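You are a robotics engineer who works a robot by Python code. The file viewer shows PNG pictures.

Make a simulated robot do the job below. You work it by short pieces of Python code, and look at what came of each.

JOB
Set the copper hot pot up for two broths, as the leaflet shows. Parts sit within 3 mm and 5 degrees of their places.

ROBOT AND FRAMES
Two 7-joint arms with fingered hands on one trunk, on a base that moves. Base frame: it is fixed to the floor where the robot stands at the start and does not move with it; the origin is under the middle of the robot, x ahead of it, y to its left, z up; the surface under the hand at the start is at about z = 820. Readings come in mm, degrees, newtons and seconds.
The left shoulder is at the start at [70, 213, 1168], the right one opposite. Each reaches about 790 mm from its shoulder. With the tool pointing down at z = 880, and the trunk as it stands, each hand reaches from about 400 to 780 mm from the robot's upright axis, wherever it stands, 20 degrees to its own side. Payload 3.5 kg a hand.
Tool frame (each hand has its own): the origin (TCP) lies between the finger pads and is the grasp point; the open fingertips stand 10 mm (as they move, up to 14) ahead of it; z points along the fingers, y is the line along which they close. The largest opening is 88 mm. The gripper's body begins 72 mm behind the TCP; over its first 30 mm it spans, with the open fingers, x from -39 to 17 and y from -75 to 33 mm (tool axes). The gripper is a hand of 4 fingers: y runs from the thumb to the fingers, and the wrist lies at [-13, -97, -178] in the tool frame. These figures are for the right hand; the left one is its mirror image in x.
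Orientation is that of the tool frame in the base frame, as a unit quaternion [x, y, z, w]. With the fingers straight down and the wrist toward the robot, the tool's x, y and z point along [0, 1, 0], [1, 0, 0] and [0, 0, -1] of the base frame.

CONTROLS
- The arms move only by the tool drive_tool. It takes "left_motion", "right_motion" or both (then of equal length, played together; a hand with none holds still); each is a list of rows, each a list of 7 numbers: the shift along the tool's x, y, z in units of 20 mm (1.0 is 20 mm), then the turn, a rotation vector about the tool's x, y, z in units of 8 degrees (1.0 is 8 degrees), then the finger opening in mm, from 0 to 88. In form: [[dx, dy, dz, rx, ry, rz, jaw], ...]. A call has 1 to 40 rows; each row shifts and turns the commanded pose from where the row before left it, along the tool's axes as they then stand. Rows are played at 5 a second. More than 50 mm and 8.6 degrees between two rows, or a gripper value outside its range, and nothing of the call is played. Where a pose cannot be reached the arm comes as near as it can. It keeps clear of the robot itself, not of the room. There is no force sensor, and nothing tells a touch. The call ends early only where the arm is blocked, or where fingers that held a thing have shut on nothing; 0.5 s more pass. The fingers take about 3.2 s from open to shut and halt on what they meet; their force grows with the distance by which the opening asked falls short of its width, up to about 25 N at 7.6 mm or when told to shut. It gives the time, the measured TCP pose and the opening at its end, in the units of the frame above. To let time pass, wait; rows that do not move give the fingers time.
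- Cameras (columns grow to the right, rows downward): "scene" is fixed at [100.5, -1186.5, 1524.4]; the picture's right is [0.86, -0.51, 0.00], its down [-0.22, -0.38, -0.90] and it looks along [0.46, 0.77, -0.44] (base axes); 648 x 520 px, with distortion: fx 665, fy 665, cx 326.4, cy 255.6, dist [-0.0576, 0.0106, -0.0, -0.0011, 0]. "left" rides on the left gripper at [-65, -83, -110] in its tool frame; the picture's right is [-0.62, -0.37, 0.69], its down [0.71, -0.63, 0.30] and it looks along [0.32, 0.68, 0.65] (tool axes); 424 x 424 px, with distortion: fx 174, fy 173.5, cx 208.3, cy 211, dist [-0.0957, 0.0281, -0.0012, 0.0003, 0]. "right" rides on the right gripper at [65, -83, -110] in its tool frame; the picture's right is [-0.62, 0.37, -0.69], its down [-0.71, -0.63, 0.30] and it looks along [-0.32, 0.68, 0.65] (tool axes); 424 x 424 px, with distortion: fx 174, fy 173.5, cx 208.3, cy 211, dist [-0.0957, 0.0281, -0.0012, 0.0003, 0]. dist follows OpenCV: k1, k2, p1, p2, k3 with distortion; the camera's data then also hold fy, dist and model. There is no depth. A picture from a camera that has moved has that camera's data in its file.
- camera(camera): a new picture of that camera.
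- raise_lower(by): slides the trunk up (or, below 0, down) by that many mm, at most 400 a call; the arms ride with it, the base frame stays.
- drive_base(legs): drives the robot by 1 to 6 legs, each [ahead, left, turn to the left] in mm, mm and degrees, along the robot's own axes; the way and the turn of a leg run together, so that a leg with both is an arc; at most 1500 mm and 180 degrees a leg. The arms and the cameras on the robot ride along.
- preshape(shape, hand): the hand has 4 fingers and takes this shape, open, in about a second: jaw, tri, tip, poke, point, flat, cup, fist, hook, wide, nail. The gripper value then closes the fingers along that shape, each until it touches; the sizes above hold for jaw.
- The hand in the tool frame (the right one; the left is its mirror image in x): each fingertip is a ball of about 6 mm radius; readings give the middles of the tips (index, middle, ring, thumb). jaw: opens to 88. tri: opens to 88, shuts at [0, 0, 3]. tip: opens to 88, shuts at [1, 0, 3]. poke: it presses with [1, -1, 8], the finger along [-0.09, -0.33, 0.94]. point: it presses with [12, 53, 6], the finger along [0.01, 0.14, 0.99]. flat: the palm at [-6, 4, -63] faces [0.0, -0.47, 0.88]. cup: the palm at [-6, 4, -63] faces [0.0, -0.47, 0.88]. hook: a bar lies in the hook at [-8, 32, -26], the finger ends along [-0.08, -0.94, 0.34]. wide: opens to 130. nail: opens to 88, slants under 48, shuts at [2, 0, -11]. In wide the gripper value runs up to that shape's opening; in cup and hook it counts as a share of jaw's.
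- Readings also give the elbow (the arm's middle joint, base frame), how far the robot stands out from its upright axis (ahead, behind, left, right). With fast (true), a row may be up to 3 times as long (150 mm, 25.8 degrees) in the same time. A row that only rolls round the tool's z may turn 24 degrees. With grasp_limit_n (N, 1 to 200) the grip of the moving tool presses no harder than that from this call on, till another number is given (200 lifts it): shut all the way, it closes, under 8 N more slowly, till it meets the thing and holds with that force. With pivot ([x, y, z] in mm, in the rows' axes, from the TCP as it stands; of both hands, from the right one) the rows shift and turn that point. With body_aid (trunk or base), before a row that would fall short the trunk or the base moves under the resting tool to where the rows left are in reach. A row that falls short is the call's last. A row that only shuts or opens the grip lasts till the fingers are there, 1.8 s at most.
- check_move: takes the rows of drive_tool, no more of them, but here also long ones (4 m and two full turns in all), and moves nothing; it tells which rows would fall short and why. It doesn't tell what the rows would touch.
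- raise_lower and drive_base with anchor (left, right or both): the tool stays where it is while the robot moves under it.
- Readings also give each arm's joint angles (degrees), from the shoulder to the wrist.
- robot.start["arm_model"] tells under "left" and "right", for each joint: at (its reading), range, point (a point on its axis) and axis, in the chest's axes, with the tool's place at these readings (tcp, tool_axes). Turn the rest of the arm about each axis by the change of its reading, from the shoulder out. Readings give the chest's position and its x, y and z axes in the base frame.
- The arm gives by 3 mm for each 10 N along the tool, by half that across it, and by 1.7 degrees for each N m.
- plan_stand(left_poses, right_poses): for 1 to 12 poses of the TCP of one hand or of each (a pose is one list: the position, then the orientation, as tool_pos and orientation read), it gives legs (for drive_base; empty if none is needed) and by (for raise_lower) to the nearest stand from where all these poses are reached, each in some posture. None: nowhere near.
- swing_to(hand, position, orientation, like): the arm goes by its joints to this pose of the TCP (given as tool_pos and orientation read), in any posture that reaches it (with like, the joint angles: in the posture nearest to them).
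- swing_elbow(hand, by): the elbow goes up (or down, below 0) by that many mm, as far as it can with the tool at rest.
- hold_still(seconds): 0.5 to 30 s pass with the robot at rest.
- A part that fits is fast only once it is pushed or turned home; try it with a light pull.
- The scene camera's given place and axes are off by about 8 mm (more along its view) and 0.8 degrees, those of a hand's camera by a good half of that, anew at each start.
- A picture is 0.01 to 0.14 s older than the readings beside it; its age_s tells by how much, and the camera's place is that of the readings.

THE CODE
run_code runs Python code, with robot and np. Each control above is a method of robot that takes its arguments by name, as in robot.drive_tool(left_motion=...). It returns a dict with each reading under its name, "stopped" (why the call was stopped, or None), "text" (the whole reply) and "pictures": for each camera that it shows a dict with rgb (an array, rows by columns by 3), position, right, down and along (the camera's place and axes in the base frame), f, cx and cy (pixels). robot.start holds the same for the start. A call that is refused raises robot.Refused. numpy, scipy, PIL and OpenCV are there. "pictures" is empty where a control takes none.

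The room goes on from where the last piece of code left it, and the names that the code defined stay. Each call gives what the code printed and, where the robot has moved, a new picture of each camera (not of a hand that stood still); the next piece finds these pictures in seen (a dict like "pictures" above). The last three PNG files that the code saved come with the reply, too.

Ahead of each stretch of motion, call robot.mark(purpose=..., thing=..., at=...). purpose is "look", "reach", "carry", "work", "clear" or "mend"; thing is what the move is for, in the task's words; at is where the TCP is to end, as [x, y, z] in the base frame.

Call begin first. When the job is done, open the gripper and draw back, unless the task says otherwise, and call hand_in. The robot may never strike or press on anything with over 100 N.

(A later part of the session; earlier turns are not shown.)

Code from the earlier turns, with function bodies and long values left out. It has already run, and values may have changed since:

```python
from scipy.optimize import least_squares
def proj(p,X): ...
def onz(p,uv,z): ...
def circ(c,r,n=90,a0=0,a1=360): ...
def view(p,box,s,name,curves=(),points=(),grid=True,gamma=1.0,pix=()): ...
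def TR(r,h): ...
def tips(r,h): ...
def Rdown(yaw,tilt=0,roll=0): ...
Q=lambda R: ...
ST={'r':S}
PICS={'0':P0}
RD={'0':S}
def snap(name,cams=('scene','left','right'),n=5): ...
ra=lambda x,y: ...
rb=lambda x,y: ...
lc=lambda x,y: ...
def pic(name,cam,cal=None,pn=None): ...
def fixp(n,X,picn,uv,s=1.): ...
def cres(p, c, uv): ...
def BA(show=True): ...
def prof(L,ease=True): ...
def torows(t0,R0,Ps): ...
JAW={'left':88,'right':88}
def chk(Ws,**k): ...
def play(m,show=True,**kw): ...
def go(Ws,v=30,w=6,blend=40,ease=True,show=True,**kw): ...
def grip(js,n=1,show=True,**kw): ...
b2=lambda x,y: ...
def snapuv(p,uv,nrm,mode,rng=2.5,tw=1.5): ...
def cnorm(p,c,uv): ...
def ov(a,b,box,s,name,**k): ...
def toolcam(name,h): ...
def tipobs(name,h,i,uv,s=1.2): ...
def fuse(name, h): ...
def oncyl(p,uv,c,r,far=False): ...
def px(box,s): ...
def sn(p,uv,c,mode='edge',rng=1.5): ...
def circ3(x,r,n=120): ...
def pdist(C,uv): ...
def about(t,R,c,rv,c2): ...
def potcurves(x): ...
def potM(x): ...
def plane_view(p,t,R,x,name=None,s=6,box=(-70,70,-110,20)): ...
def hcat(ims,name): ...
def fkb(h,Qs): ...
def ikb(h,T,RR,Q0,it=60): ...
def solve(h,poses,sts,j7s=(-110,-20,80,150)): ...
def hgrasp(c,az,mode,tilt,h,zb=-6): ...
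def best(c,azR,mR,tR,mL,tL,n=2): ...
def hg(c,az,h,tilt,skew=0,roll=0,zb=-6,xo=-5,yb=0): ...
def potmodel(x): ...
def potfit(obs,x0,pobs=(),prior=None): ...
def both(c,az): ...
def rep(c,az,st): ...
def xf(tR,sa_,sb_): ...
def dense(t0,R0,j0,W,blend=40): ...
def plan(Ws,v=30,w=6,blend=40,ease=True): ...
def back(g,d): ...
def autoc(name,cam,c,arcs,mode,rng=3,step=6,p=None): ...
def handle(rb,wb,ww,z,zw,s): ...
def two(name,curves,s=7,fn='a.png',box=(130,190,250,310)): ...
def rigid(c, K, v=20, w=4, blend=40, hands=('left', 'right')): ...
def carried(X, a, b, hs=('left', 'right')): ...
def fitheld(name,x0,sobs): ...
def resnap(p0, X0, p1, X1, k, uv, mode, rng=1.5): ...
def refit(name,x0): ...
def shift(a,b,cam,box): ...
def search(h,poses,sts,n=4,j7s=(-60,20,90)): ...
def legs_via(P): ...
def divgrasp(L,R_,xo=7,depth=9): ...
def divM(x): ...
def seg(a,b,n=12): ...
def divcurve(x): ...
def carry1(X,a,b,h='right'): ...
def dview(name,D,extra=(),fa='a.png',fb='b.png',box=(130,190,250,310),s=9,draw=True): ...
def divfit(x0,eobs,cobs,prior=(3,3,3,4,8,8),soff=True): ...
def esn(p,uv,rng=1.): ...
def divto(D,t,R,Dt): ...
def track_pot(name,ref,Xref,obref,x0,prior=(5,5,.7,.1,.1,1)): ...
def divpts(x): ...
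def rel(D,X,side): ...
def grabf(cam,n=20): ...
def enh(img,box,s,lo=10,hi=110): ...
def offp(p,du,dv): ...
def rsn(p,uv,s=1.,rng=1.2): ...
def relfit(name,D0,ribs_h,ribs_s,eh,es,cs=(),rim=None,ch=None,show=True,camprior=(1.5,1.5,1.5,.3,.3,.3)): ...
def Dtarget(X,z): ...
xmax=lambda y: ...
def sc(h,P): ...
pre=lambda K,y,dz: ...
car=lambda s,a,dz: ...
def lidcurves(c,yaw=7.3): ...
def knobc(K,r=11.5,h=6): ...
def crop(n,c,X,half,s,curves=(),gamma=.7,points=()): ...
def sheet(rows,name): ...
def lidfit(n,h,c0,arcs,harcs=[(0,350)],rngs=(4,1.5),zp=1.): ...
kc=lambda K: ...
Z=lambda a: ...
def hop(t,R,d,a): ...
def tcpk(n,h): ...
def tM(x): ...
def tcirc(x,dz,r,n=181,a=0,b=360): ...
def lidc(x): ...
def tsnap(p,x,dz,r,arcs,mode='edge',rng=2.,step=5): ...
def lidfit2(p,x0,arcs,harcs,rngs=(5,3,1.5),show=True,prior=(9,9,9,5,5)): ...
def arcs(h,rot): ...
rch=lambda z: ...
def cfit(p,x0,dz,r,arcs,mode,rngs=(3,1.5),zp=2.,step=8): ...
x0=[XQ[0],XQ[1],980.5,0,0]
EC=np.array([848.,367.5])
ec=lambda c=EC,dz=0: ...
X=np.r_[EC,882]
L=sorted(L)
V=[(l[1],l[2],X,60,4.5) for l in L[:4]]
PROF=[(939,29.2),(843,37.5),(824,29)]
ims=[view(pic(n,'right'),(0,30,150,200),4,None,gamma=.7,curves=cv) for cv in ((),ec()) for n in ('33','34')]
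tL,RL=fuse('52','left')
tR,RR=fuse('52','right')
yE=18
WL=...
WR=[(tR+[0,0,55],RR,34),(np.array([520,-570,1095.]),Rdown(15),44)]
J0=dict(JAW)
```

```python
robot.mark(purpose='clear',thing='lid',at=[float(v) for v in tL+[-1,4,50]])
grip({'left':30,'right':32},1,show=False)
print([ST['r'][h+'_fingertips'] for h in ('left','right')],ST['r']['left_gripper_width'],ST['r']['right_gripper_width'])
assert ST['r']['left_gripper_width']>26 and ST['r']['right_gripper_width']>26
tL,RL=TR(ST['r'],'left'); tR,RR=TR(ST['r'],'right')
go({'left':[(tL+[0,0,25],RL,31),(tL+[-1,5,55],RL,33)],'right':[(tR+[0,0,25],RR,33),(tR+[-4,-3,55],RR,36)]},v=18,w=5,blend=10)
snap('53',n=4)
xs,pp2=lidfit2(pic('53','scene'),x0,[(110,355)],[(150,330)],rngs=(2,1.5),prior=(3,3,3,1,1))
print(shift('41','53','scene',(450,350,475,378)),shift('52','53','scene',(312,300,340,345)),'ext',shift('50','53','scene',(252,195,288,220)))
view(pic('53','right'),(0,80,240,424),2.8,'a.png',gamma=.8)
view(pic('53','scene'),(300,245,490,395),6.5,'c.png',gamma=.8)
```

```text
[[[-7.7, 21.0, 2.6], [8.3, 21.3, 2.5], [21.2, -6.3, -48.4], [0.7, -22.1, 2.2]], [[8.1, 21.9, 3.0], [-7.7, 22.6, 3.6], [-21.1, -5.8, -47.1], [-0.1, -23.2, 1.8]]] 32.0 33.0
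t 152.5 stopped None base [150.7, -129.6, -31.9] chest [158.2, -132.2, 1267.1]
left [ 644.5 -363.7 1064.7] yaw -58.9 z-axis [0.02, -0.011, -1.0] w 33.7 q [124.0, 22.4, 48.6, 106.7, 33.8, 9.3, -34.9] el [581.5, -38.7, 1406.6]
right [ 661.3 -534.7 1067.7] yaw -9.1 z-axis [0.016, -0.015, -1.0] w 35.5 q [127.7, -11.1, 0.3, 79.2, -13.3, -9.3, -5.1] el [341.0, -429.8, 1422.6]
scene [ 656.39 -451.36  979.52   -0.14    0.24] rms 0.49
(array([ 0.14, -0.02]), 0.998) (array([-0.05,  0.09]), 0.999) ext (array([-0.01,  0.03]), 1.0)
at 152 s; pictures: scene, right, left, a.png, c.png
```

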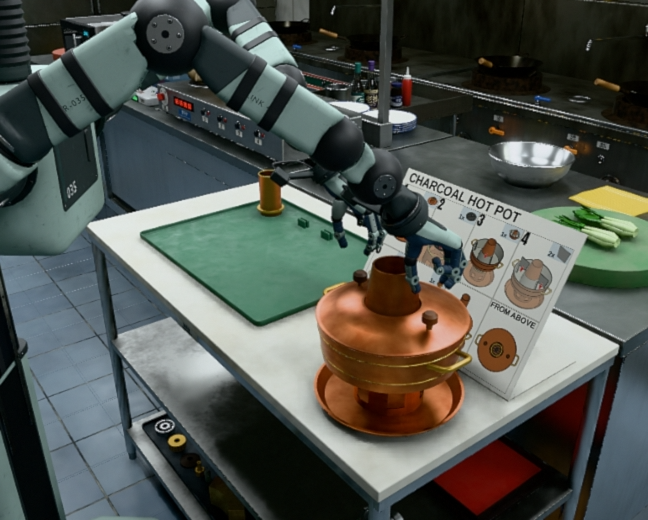

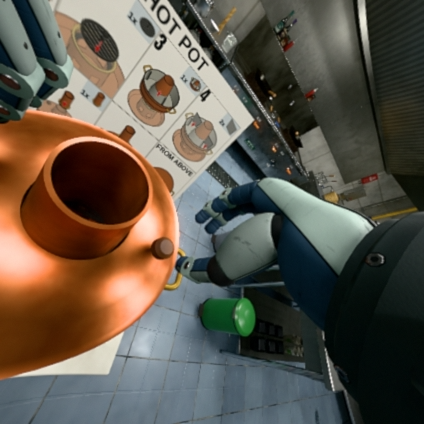

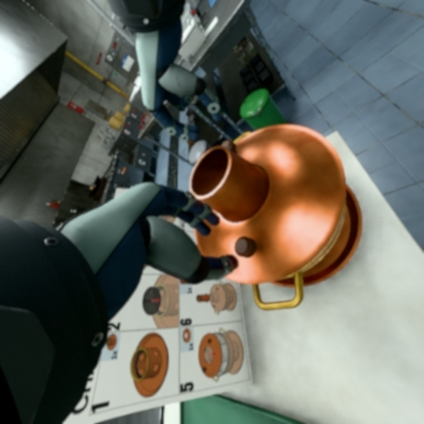

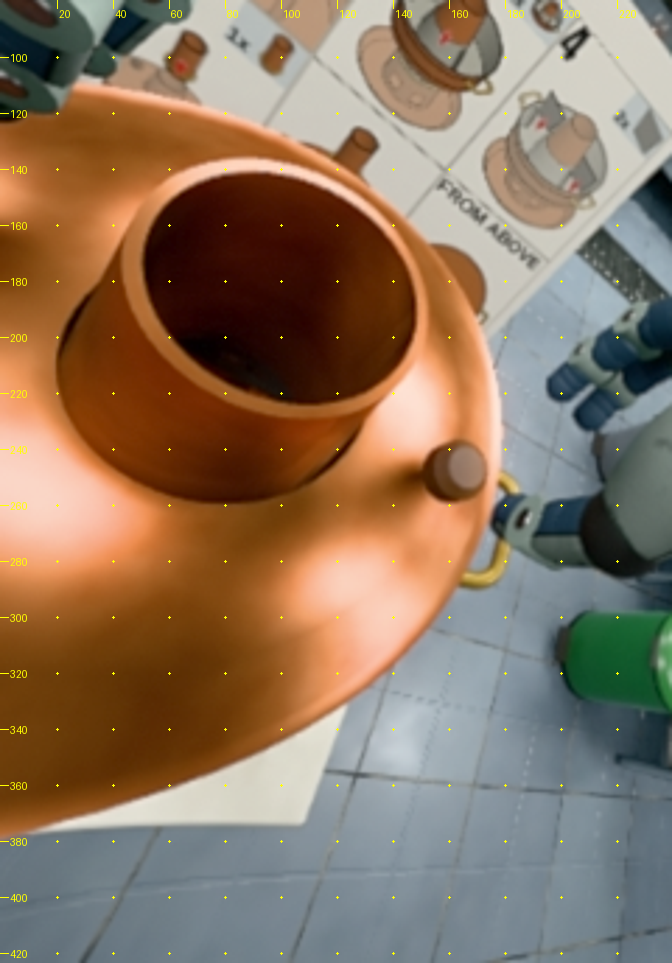

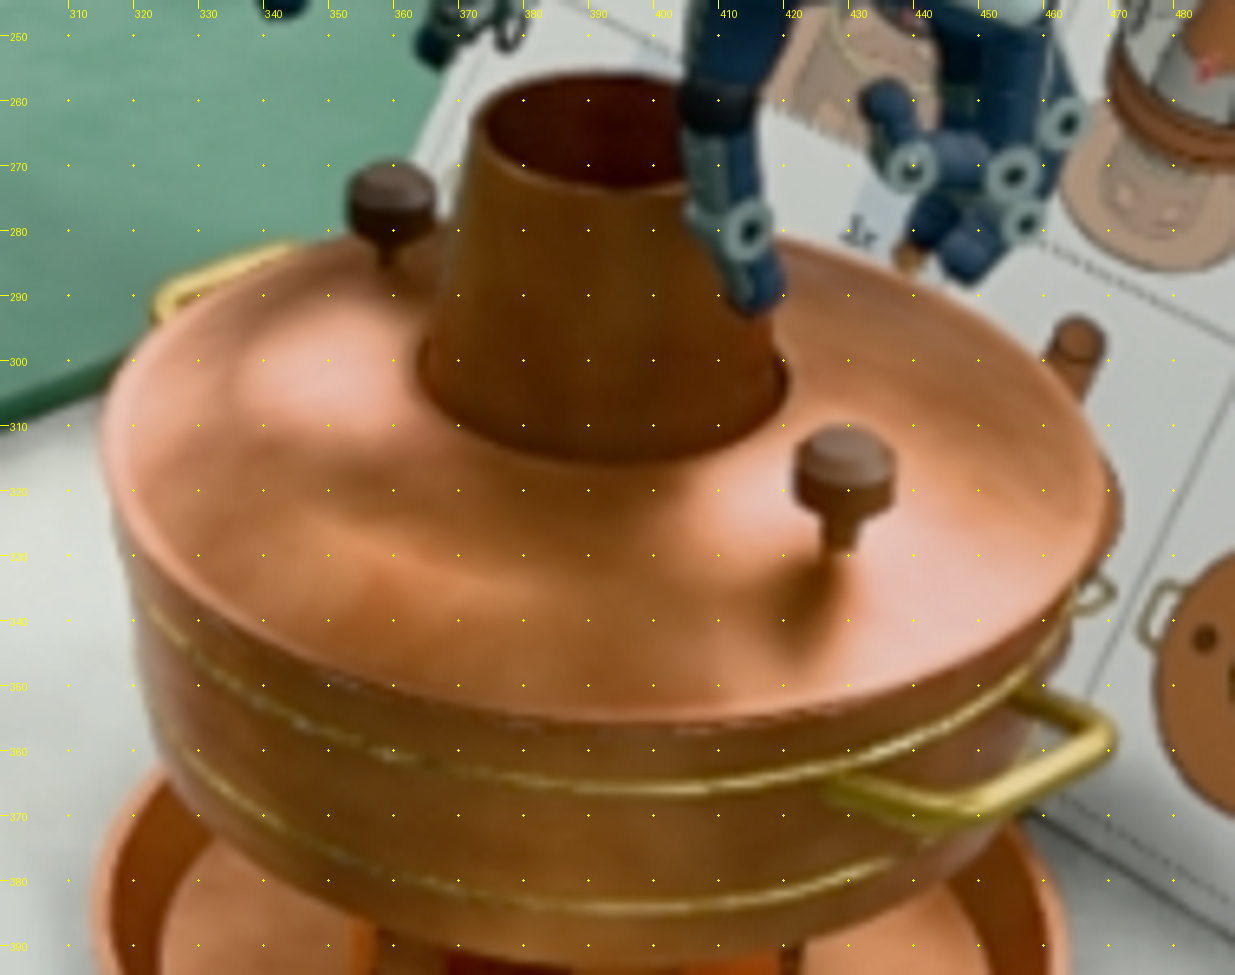

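```python
ps=pic('53','scene'); a=onz(ps,(429.5,313.3),1020.5)[0]; b=onz(ps,(359.7,272),1020.5)[0]; print('knobs',a,b,(a+b)/2,np.degrees(np.arctan2(*(a-b)[[1,0]])))
fuse('53','left'); fuse('53','right')
robot.mark(purpose='reach',thing='chimney extension',at=[848,367.5,927])
WL=[(np.array([690,-130,1075.]),Rdown(-25),60),(np.r_[EC+[-15,-40],1025],Rdown(yE),78),(np.r_[EC,972],Rdown(yE),78)]
WR=[(np.array([520,-570,1095.]),Rdown(15),44)]
go({'left':WL,'right':WR},v=42,w=7,blend=50)
snap('54',n=5)
view(pic('54','left'),(130,150,330,350),5,'a.png',gamma=.8,curves=ec())
view(pic('54','scene'),(225,110,315,230),8,'b.png',gamma=.8,curves=ec(),points=tips(ST['r'],'left'))
print('ext',shift('50','54','scene',(252,195,288,220)))
```

```text
knobs [ 659.35 -537.66 1020.5 ] [ 645.   -375.53 1020.5 ] [ 652.17 -456.6  1020.5 ] -84.94170426676989
t 157.8 stopped None base [150.7, -129.6, -31.9] chest [157.6, -130.8, 1267.8]
left [853.  366.5 973.4] yaw 17.8 z-axis [-0.0, 0.003, -1.0] w 74.9 q [123.8, 88.7, 33.0, 45.2, 36.3, -8.2, -73.3] el [510.0, 245.1, 1257.2]
right [ 519.7 -570.9 1093.1] yaw 15.1 z-axis [-0.002, 0.001, -1.0] w 42.8 q [139.4, 4.1, -13.4, 99.8, -38.1, -14.1, -40.8] el [268.6, -485.8, 1471.0]
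ext (array([-0.15,  0.04]), 0.767)
at 158 s; pictures: scene, right, left, a.png, b.png
```

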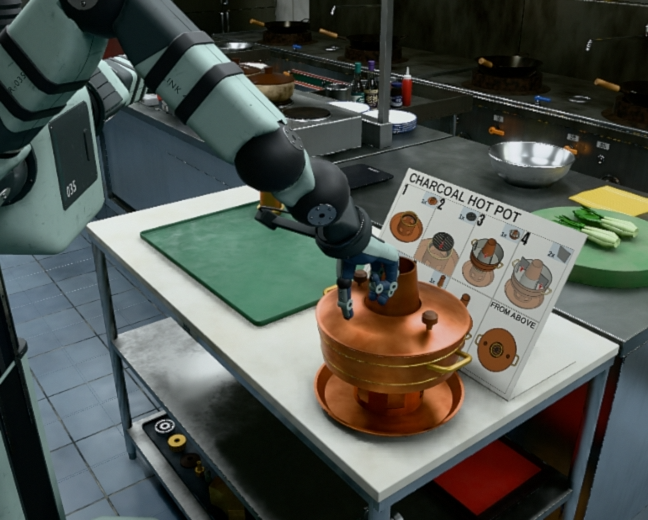

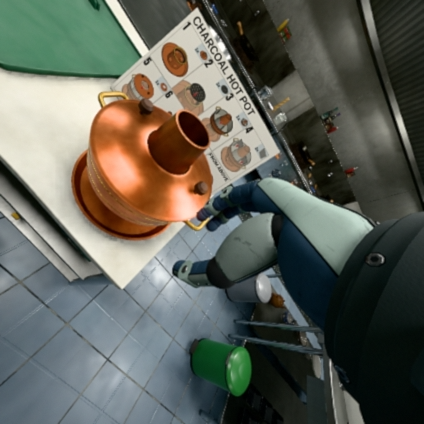

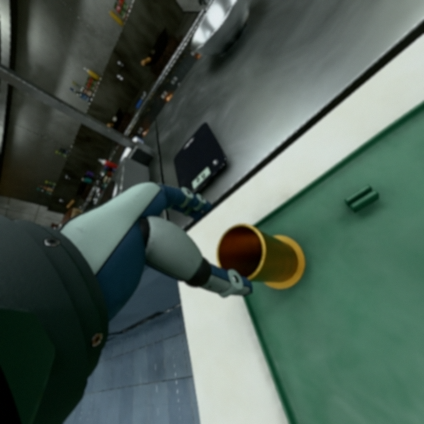

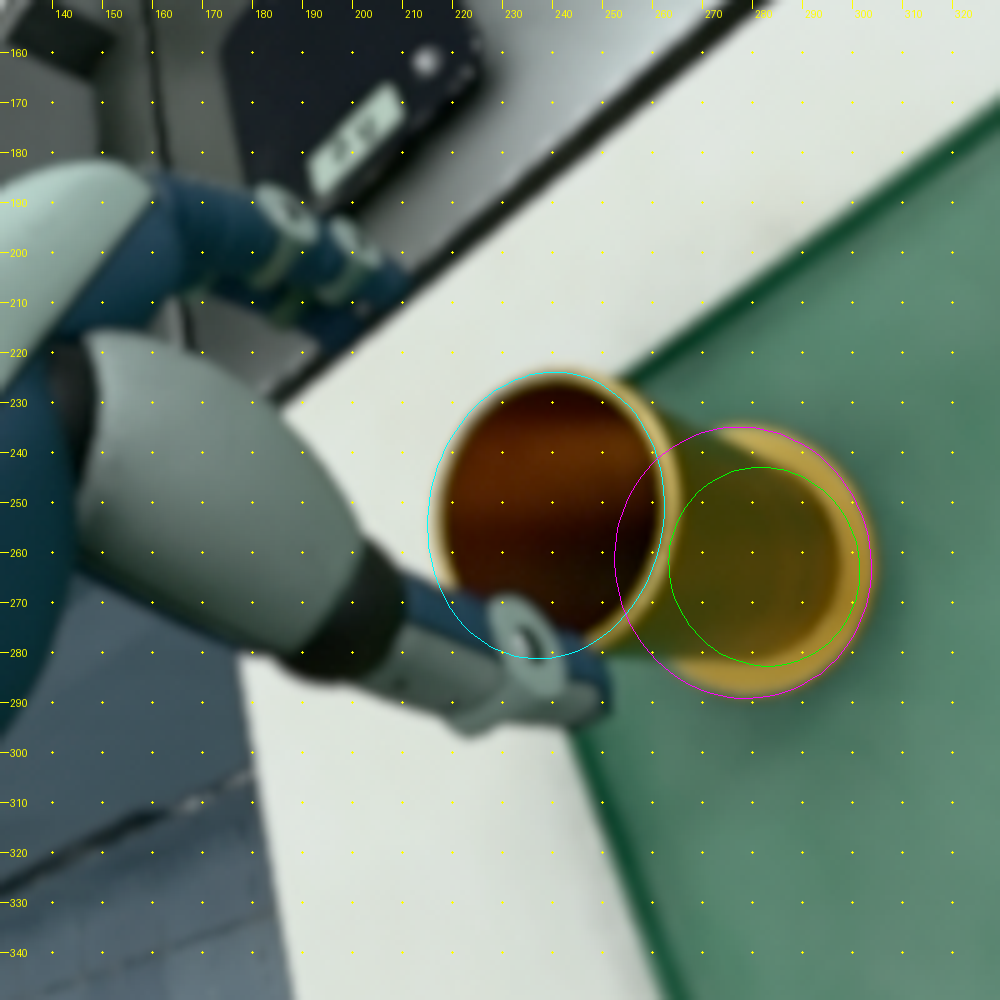

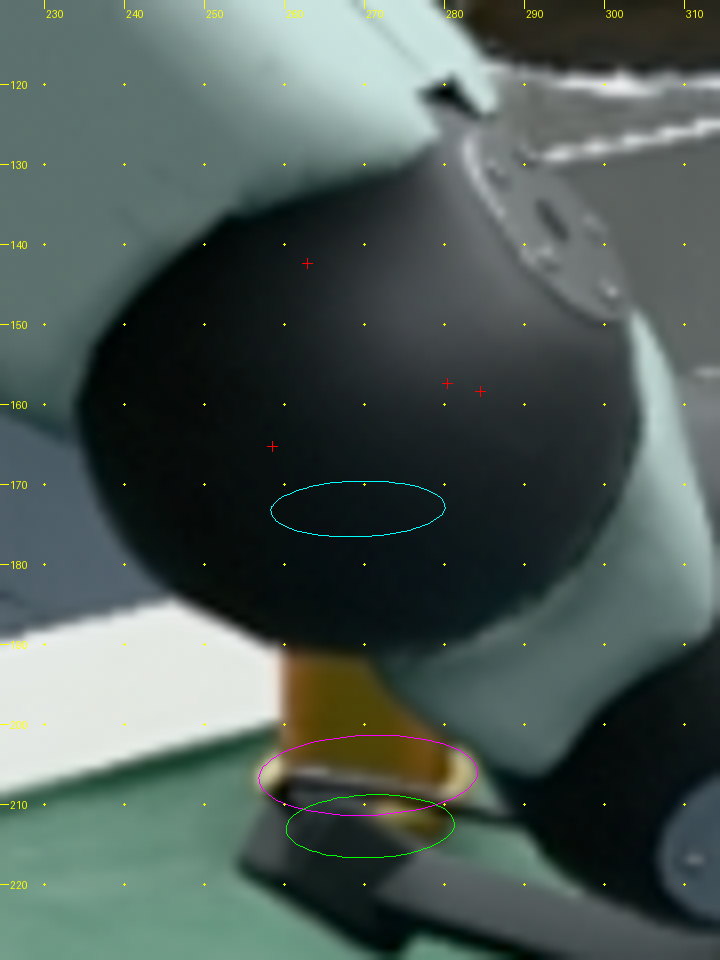

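```python
EG=dict(rt=28.7,rc=37.2,dc=-96.5,rs=28.6,ds=-115.)
def extc(x): return [tcirc(x,0,EG['rt']),tcirc(x,EG['dc'],EG['rc']),tcirc(x,EG['ds'],EG['rs'])]
pl=pic('54','left')
x=np.array([848,366.5,939,0,0.])
for rg in (2.5,1.5):
    a=tsnap(pl,x,0,EG['rt'],[(-140,115)],1.,rg,8); b=tsnap(pl,x,EG['dc'],EG['rc'],[(135,345)],'edge',rg,8)
    def f(v):
        X=np.r_[v[:3],0,0]; return np.r_[pdist(proj(pl,tcirc(X,0,v[3])),a),pdist(proj(pl,tcirc(X,v[5],v[4])),b),(v[2]-939)/1.,(v[3]-28.7)/.3,(v[4]-37.2)/.5,(v[5]+96.5)/1.5]
    o=least_squares(f,np.r_[x[:3],28.7,37.2,-96.5],loss='soft_l1',f_scale=.4); x[:3]=o.x[:3]
print(o.x,np.sqrt(np.mean(o.fun**2)),toolcam('54','left')[0],TR(RD['54'],'left')[0],ST['r']['left_fingertips'])
EG.update(rt=o.x[3],rc=o.x[4],dc=o.x[5]); E54=x.copy()
view(pl,(190,190,320,320),7,'a.png',gamma=.8,curves=extc(x),pix=np.r_[a,b])
```

```text
[848.4  366.35 939.25  29.31  37.17 -96.46] 0.4575464718195044 [852.49 366.15 972.29] [853.  366.5 973.4] [[-7.9, 44.8, 3.0], [6.7, 43.6, 2.9], [20.6, -5.9, -47.2], [0.2, -44.1, 2.4]]
at 158 s; pictures: a.png
```

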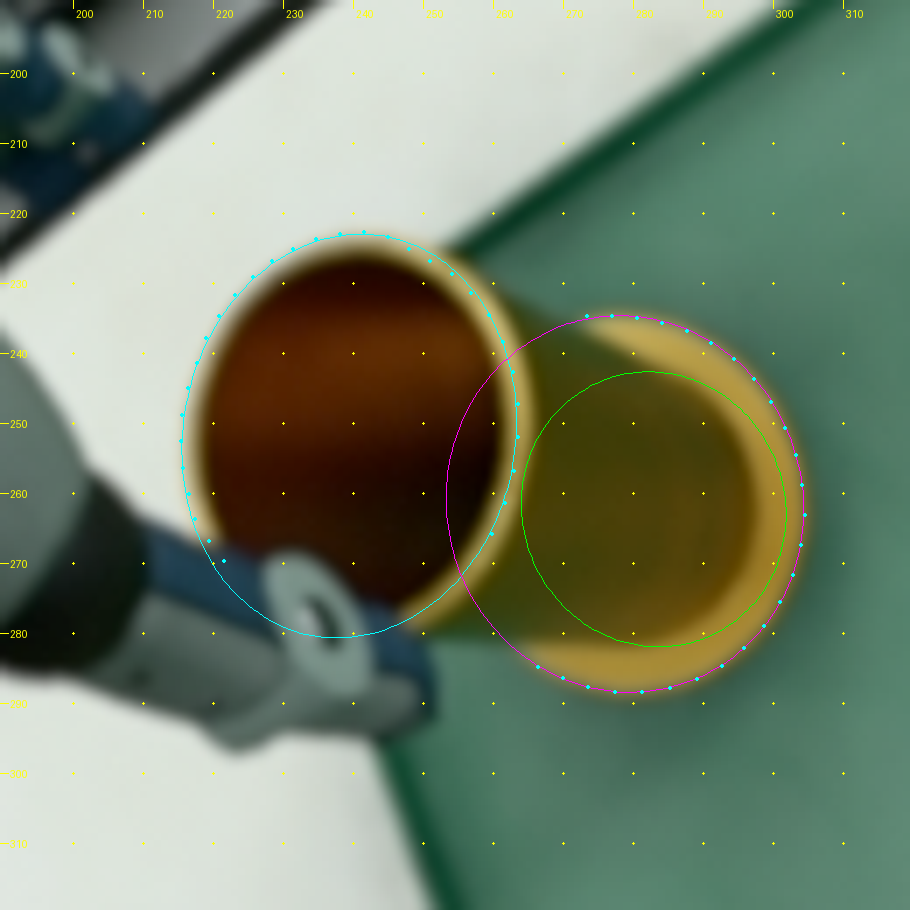

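```python
x=E54.copy(); ri=26.8
for rg in (2.5,1.5):
    a=tsnap(pl,x,0,ri,[(-165,110)],'edge',rg,8); b=tsnap(pl,x,EG['dc'],EG['rc'],[(135,345)],'edge',rg,8)
    def f(v):
        X=np.r_[v[:3],0,0]; return np.r_[pdist(proj(pl,tcirc(X,0,v[3])),a),pdist(proj(pl,tcirc(X,v[5],v[4])),b),(v[2]-938.5)/1.,(v[3]-27)/1.,(v[4]-37.2)/.5,(v[5]+96.5)/1.5]
    o=least_squares(f,np.r_[x[:3],27,37.2,-96.5],loss='soft_l1',f_scale=.4); x[:3]=o.x[:3]; ri=o.x[3]
print(o.x,np.sqrt(np.mean(o.fun**2))); EG.update(rt=o.x[3],rc=o.x[4],dc=o.x[5]); E54=x.copy()
assert np.linalg.norm(x[:2]-[848,366])<2.5
d=x[:3]+[0,0,-11]-toolcam('54','left')[0]; t,R=fuse('54','left'); print(d)
go({'left':[(t+[d[0],d[1],-15],R,78),(t+d,R,78)]},v=14,w=4,blend=8)
snap('55',('left','scene'),3)
tt,RRr=toolcam('55','left')
view(pic('55','left'),(130,160,310,330),5.5,'a.png',gamma=.7,curves=extc(np.r_[tt+[0,0,11],0,0]))
```

```text
[848.38 366.47 938.42  27.48  37.17 -96.05] 0.28843615809411466
[ -4.11   0.32 -44.87]
t 159.3 stopped None base [150.7, -129.6, -31.9] chest [157.7, -130.9, 1267.8]
left [849.2 367.4 928.7] yaw 17.8 z-axis [0.0, 0.0, -1.0] w 74.9 q [106.6, 84.1, 25.4, 45.5, 17.2, -14.2, -53.7] el [520.4, 236.1, 1251.8]
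right [ 519.8 -570.9 1093. ] yaw 15.1 z-axis [-0.002, 0.001, -1.0] w 42.8 q [139.4, 4.1, -13.4, 99.8, -38.1, -14.1, -40.8] el [268.6, -485.8, 1471.0]
at 159 s; pictures: scene, left, a.png
```

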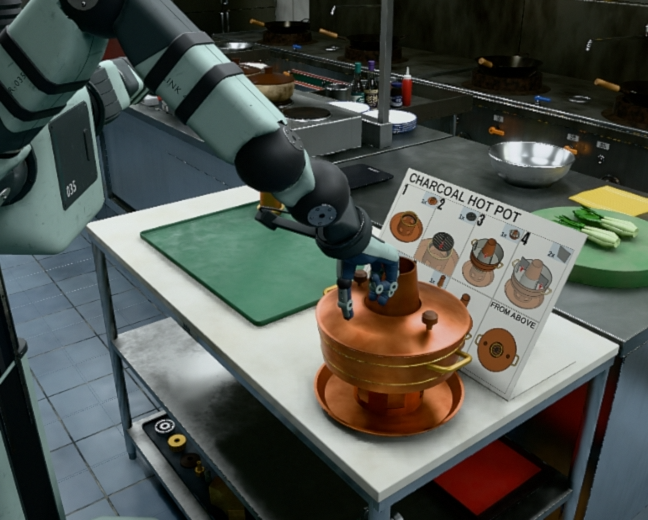

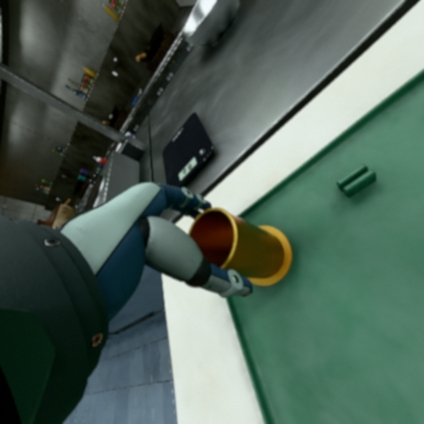

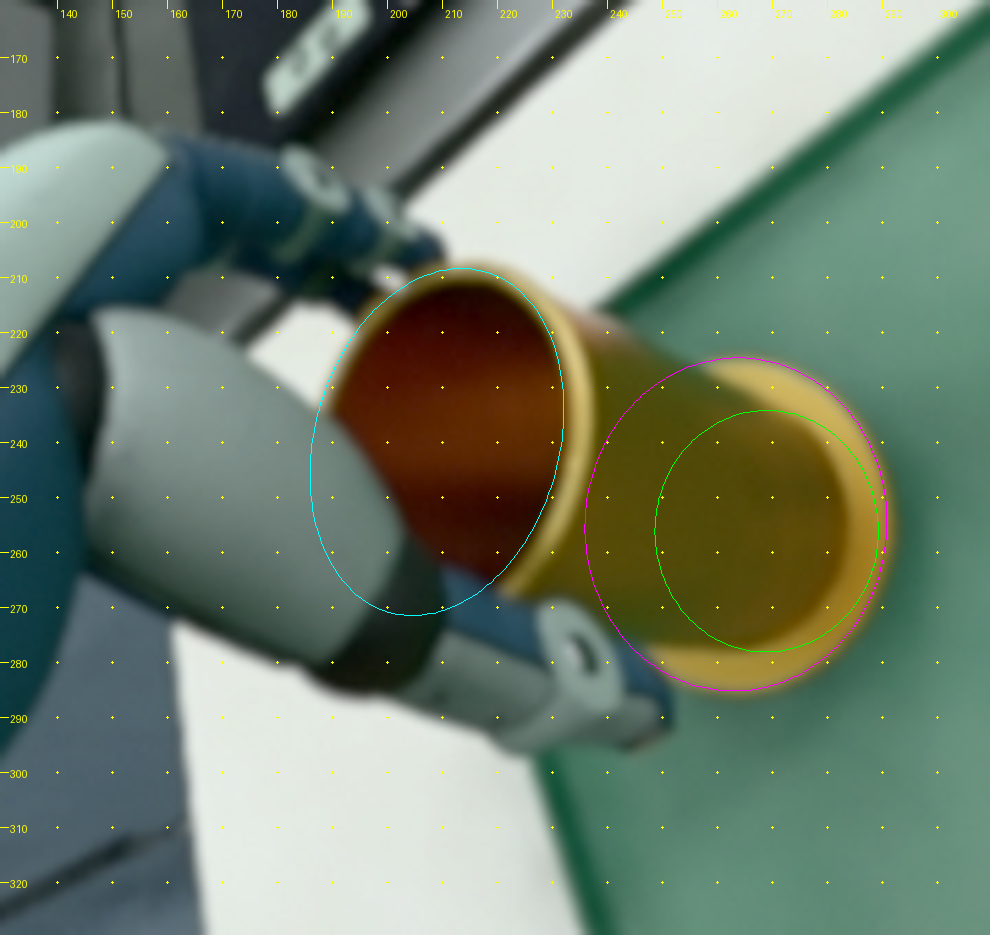

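```python
grip({'left':45},1,grasp_limit_n=12)
snap('56',('left',),4)
def extfit(p,x0,rot,rngs=(3,1.5),ta=(-160,70),ca=(140,340),prior=(3,3,3,4,4)):
    x=np.array(x0,float)
    for rg in rngs:
        a=tsnap(p,x,0,EG['rt']-.4,[(ta[0]+rot,ta[1]+rot)],'edge',rg,8); b=tsnap(p,x,EG['dc'],EG['rc'],[(ca[0]+rot,ca[1]+rot)],'edge',rg,8)
        f=lambda v:np.r_[pdist(proj(p,tcirc(v,0,EG['rt']-.4)),a),pdist(proj(p,tcirc(v,EG['dc'],EG['rc'])),b),(v-x0)/np.array(prior)]
        o=least_squares(f,x,loss='soft_l1',f_scale=.4); x=o.x
    print(x,'rms %.2f'%np.sqrt(np.mean(o.fun**2)),'spigot end',x[:3]+tM(x)@[0,0,EG['ds']]); return x,np.r_[a,b]
E55,_=extfit(pic('55','left'),np.r_[toolcam('55','left')[0]+[0,0,10],0,0],0,ta=(-130,70))
E56,pp=extfit(pic('56','left'),np.r_[toolcam('56','left')[0]+[0,0,10],0,0],0,ta=(-125,70),ca=(150,340))
print(toolcam('55','left')[0],toolcam('56','left')[0],ST['r']['left_fingertips'])
view(pic('56','left'),(130,160,310,330),5.5,'a.png',gamma=.7,curves=extc(E56),pix=pp)
```

```text
t 160.8 stopped None base [150.7, -129.6, -31.9] chest [157.7, -131.1, 1267.8]
left [849.1 367.2 928.8] yaw 17.8 z-axis [0.001, 0.002, -1.0] w 52.0 q [106.6, 84.1, 25.5, 45.5, 17.2, -14.2, -53.8] el [520.4, 236.1, 1251.8]
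right [ 519.9 -571.1 1092.9] yaw 15.1 z-axis [-0.002, 0.001, -1.0] w 42.8 q [139.4, 4.1, -13.4, 99.7, -38.0, -14.1, -40.8] el [268.6, -485.8, 1471.0]
[848.33 366.91 937.41   0.4   -0.33] rms 0.50 spigot end [849.   367.72 822.41]
[849.14 367.12 937.21   0.27  -0.19] rms 0.44 spigot end [849.51 367.66 822.21]
[849.16 367.39 927.43] [849.04 367.19 927.57] [[-7.7, 33.7, 3.5], [6.9, 33.0, 3.0], [20.8, -6.0, -50.4], [0.5, -31.8, 3.1]]
at 161 s; pictures: scene, left, a.png
```

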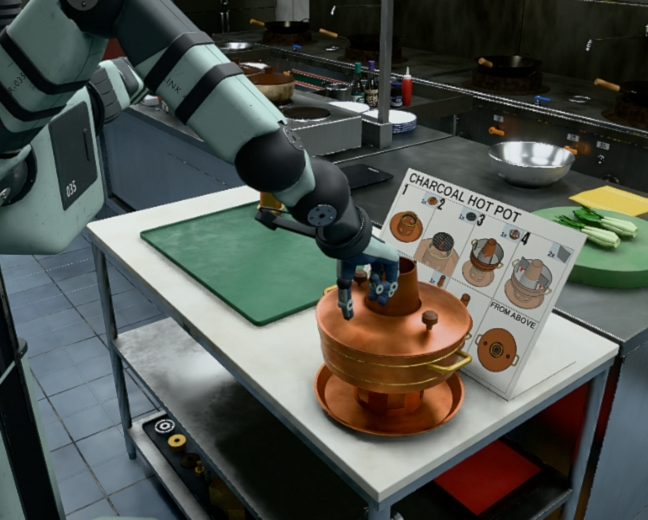

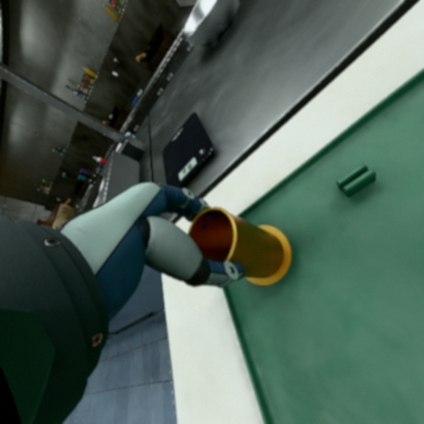

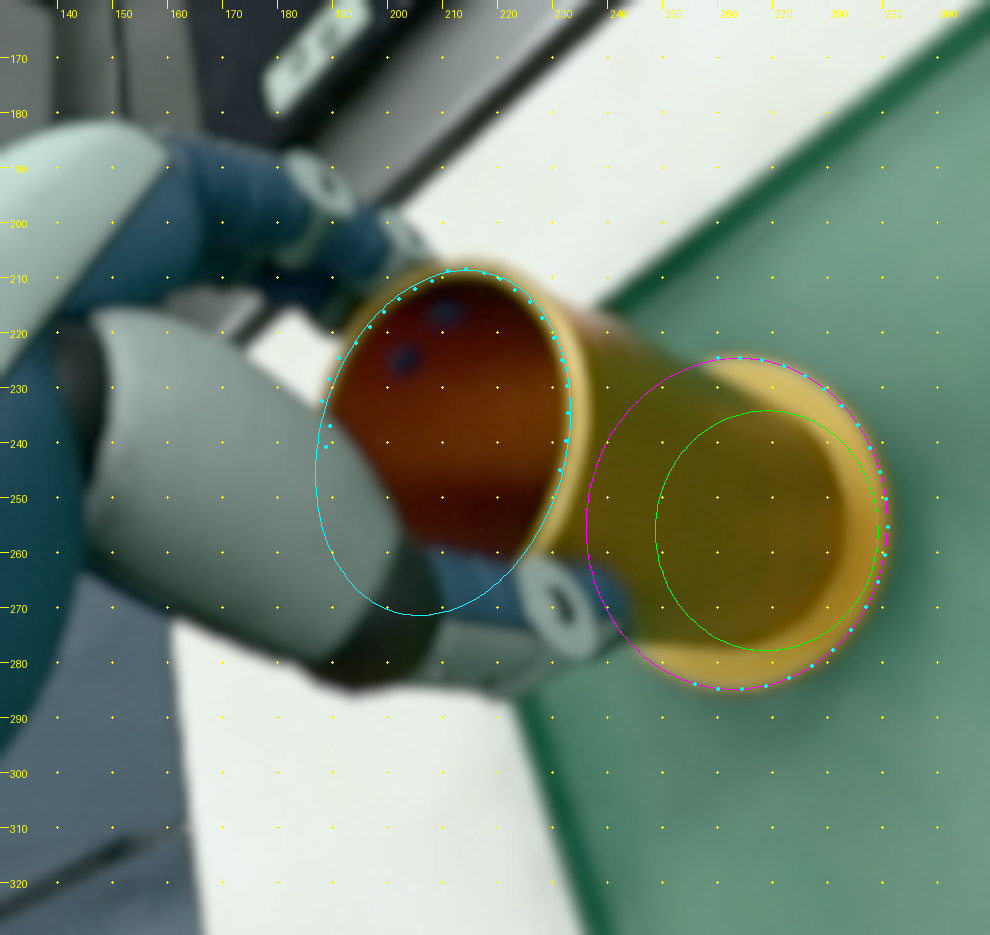

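```python
robot.mark(purpose='carry',thing='chimney extension',at=[657,-450,1151])
t,R=fuse('56','left')
go({'left':[(t+[0,0,20],R,45),(t+[-6,-12,65],R,45)]},v=14,w=4,blend=10)
snap('57',('left',),4)
E57,pp=extfit(pic('57','left'),np.r_[toolcam('57','left')[0]+[0,0,10],0,0],0,ta=(-125,60),ca=(150,340))
print(toolcam('57','left')[0],ST['r']['left_fingertips'])
view(pic('57','left'),(130,160,310,330),5.5,'a.png',gamma=.7,curves=extc(E57),pix=pp)
fuse('57','left'); yP=-66
WL=[(np.array([770,60,1175.]),Rdown(-15),45),(np.array([665,-400,1210.]),Rdown(yP+4),45),(np.array([656.5,-450.5,1200.]),Rdown(yP),45),(np.array([656.5,-450.5,1186.]),Rdown(yP),45)]
chk({'left':WL},v=34,w=6,blend=80)
```

```text
t 162.5 stopped None base [150.7, -129.6, -31.9] chest [158.0, -130.6, 1267.8]
left [842.5 353.7 992.9] yaw 17.8 z-axis [0.001, 0.002, -1.0] w 51.7 q [133.4, 96.5, 46.3, 51.7, 49.6, 6.6, -86.7] el [488.5, 258.5, 1244.4]
right [ 521.1 -569.7 1093.6] yaw 15.1 z-axis [-0.002, 0.001, -1.0] w 42.8 q [139.3, 4.1, -13.3, 99.6, -38.0, -14.1, -40.8] el [263.7, -488.3, 1474.7]
[ 843.64  354.94 1001.96   -0.43   -0.24] rms 0.25 spigot end [844.12 354.07 886.96]
[843.34 354.07 993.43] [[-6.8, 31.8, 3.2], [6.9, 33.0, 3.0], [21.6, -3.5, -55.0], [0.5, -31.7, 2.5]]
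28 rows; left hand would fall short: row 12, 13, 14, 15, 16, 17, 18, 19, 20, 21, 22, 23, 24, 25, 26, 27 (row 12: joint 2, 3 at its end (1 is at the shoulder); short by 35.0 mm and 3.0 degrees; another posture of the arm reaches the last pose; with body_aid the robot looks for a place from which the rows are in reach)
left fingertips at the last pose, as now bent (base frame): [[663.0, -481.0, 1183.0], [676.0, -477.0, 1184.0], [674.0, -437.0, 1242.0], [644.0, -420.0, 1184.0]]
at 163 s; pictures: scene, left, a.png
```

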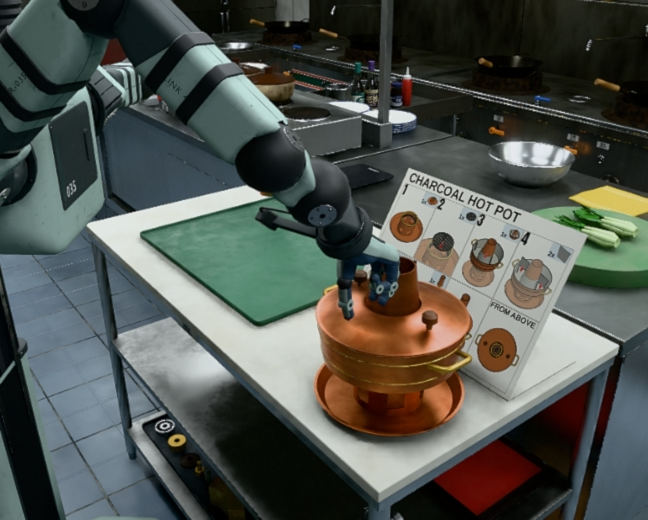

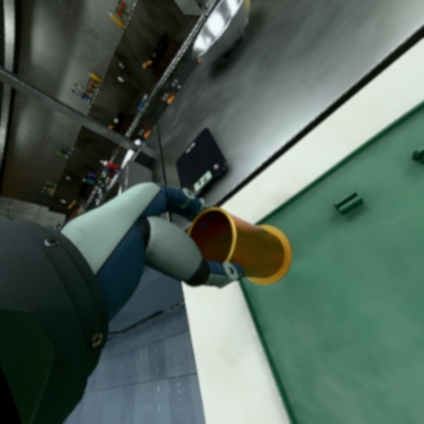

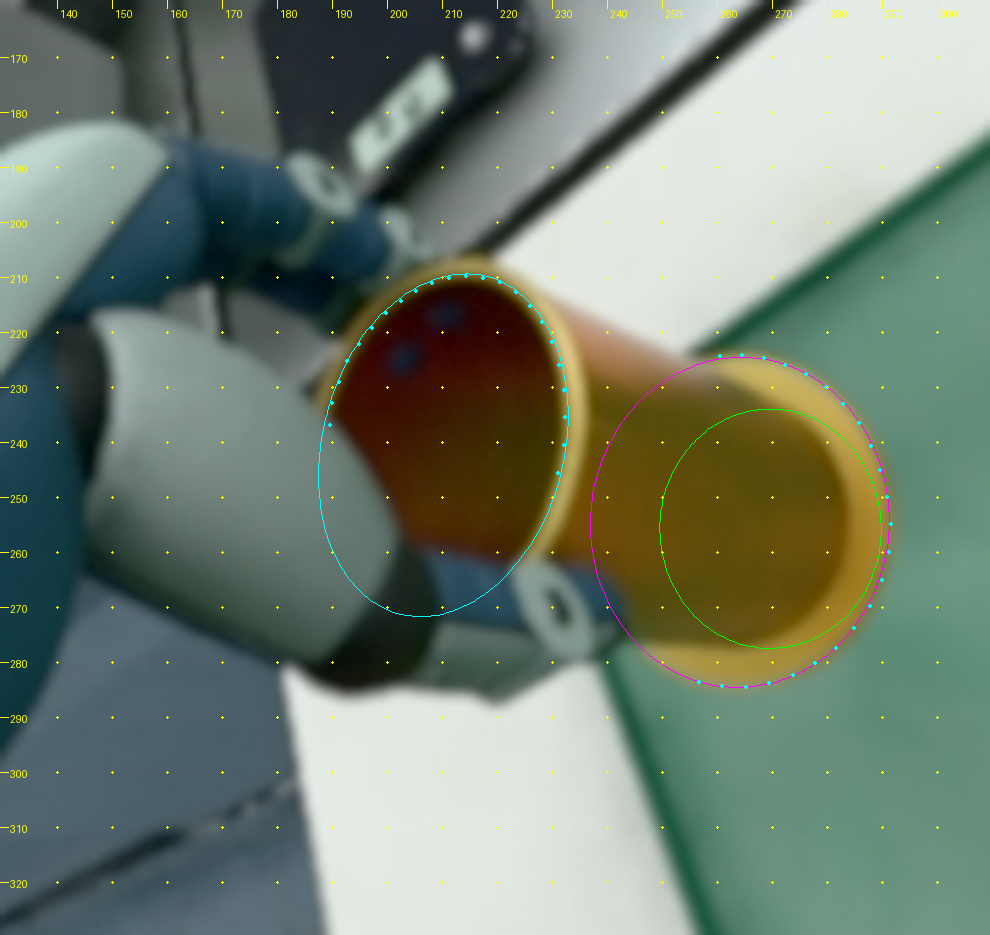

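```python
t,R=fuse('57','left')
tail=[(np.array([660,-420,1208.]),Rdown(yP+2),45),(np.array([656.5,-450.5,1200.]),Rdown(yP),45),(np.array([656.5,-450.5,1186.]),Rdown(yP),45)]
C={
'a':[(np.array([820,150,985.]),Rdown(10),45),(np.array([720,-180,1150.]),Rdown(-35),45)],
'b':[(np.array([830,200,975.]),Rdown(15),45),(np.array([730,-150,1130.]),Rdown(-30),45)],
'c':[(np.array([800,100,1000.]),Rdown(0),45)],
'd':[(np.array([800,100,1030.]),Rdown(5),45)],
'e':[(np.array([840,200,995.]),Rdown(18),45),(np.array([750,-100,1120.]),Rdown(-25),45)],
'f':[],
}
for k,v in C.items():
    m=plan({'left':v+tail},v=34,w=6,blend=80); r=robot.check_move(**m); print(k,len(m['left_motion']),r['text'].split('\n')[0][:260])
print([k for k in r.keys()])
```

```text
a 28 every row is in reach
b 28 every row is in reach
c 28 every row is in reach
d 28 every row is in reach
e 28 every row is in reach
f 28 every row is in reach
['stopped', 'text', 'every row is in reach', 'left fingertips at the last pose, as now bent (base frame)', 'pictures']
at 163 s; pictures: scene
```

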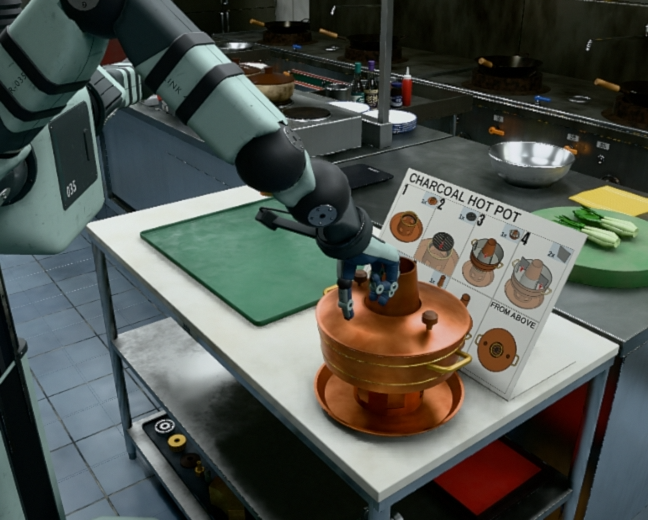

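```python
go({'left':C['a']+tail},v=34,w=6,blend=80)
snap('58',n=5)
tt=toolcam('58','left')[0]
E58,pp=extfit(pic('58','left'),np.r_[tt+[0,0,9],0,0],yP-yE,ta=(-125,60),ca=(150,340))
cv=extc(E58)+[circ([657,-450.2,1063],30.6),circ([657,-450.2,1063],34.3)]
view(pic('58','left'),(170,170,340,330),6,'a.png',gamma=.7,curves=cv,pix=pp)
X=np.array([657,-450,1115.])
sheet([[crop('58','right',X,48,7),crop('58','scene',X,68,5)],[crop('58','right',X,48,7,curves=cv),crop('58','scene',X,68,5,curves=cv)]],'b.png')
```

```text
t 169.3 stopped None base [150.7, -129.6, -31.9] chest [158.7, -132.7, 1265.8]
left [ 655.9 -449.5 1187.4] yaw -66.2 z-axis [-0.005, 0.003, -1.0] w 50.2 q [125.8, 11.1, 62.2, 77.1, 45.3, -16.5, -46.8] el [553.6, -91.1, 1425.7]
right [ 519.3 -572.8 1092.7] yaw 15.1 z-axis [-0.0, 0.003, -1.0] w 42.8 q [139.7, 3.9, -13.3, 100.2, -38.0, -13.9, -40.8] el [265.8, -484.4, 1473.1]
[ 656.71 -451.05 1194.81    0.33    0.28] rms 0.39 spigot end [ 656.15 -450.38 1079.82]
at 169 s; pictures: scene, left, a.png, b.png
```

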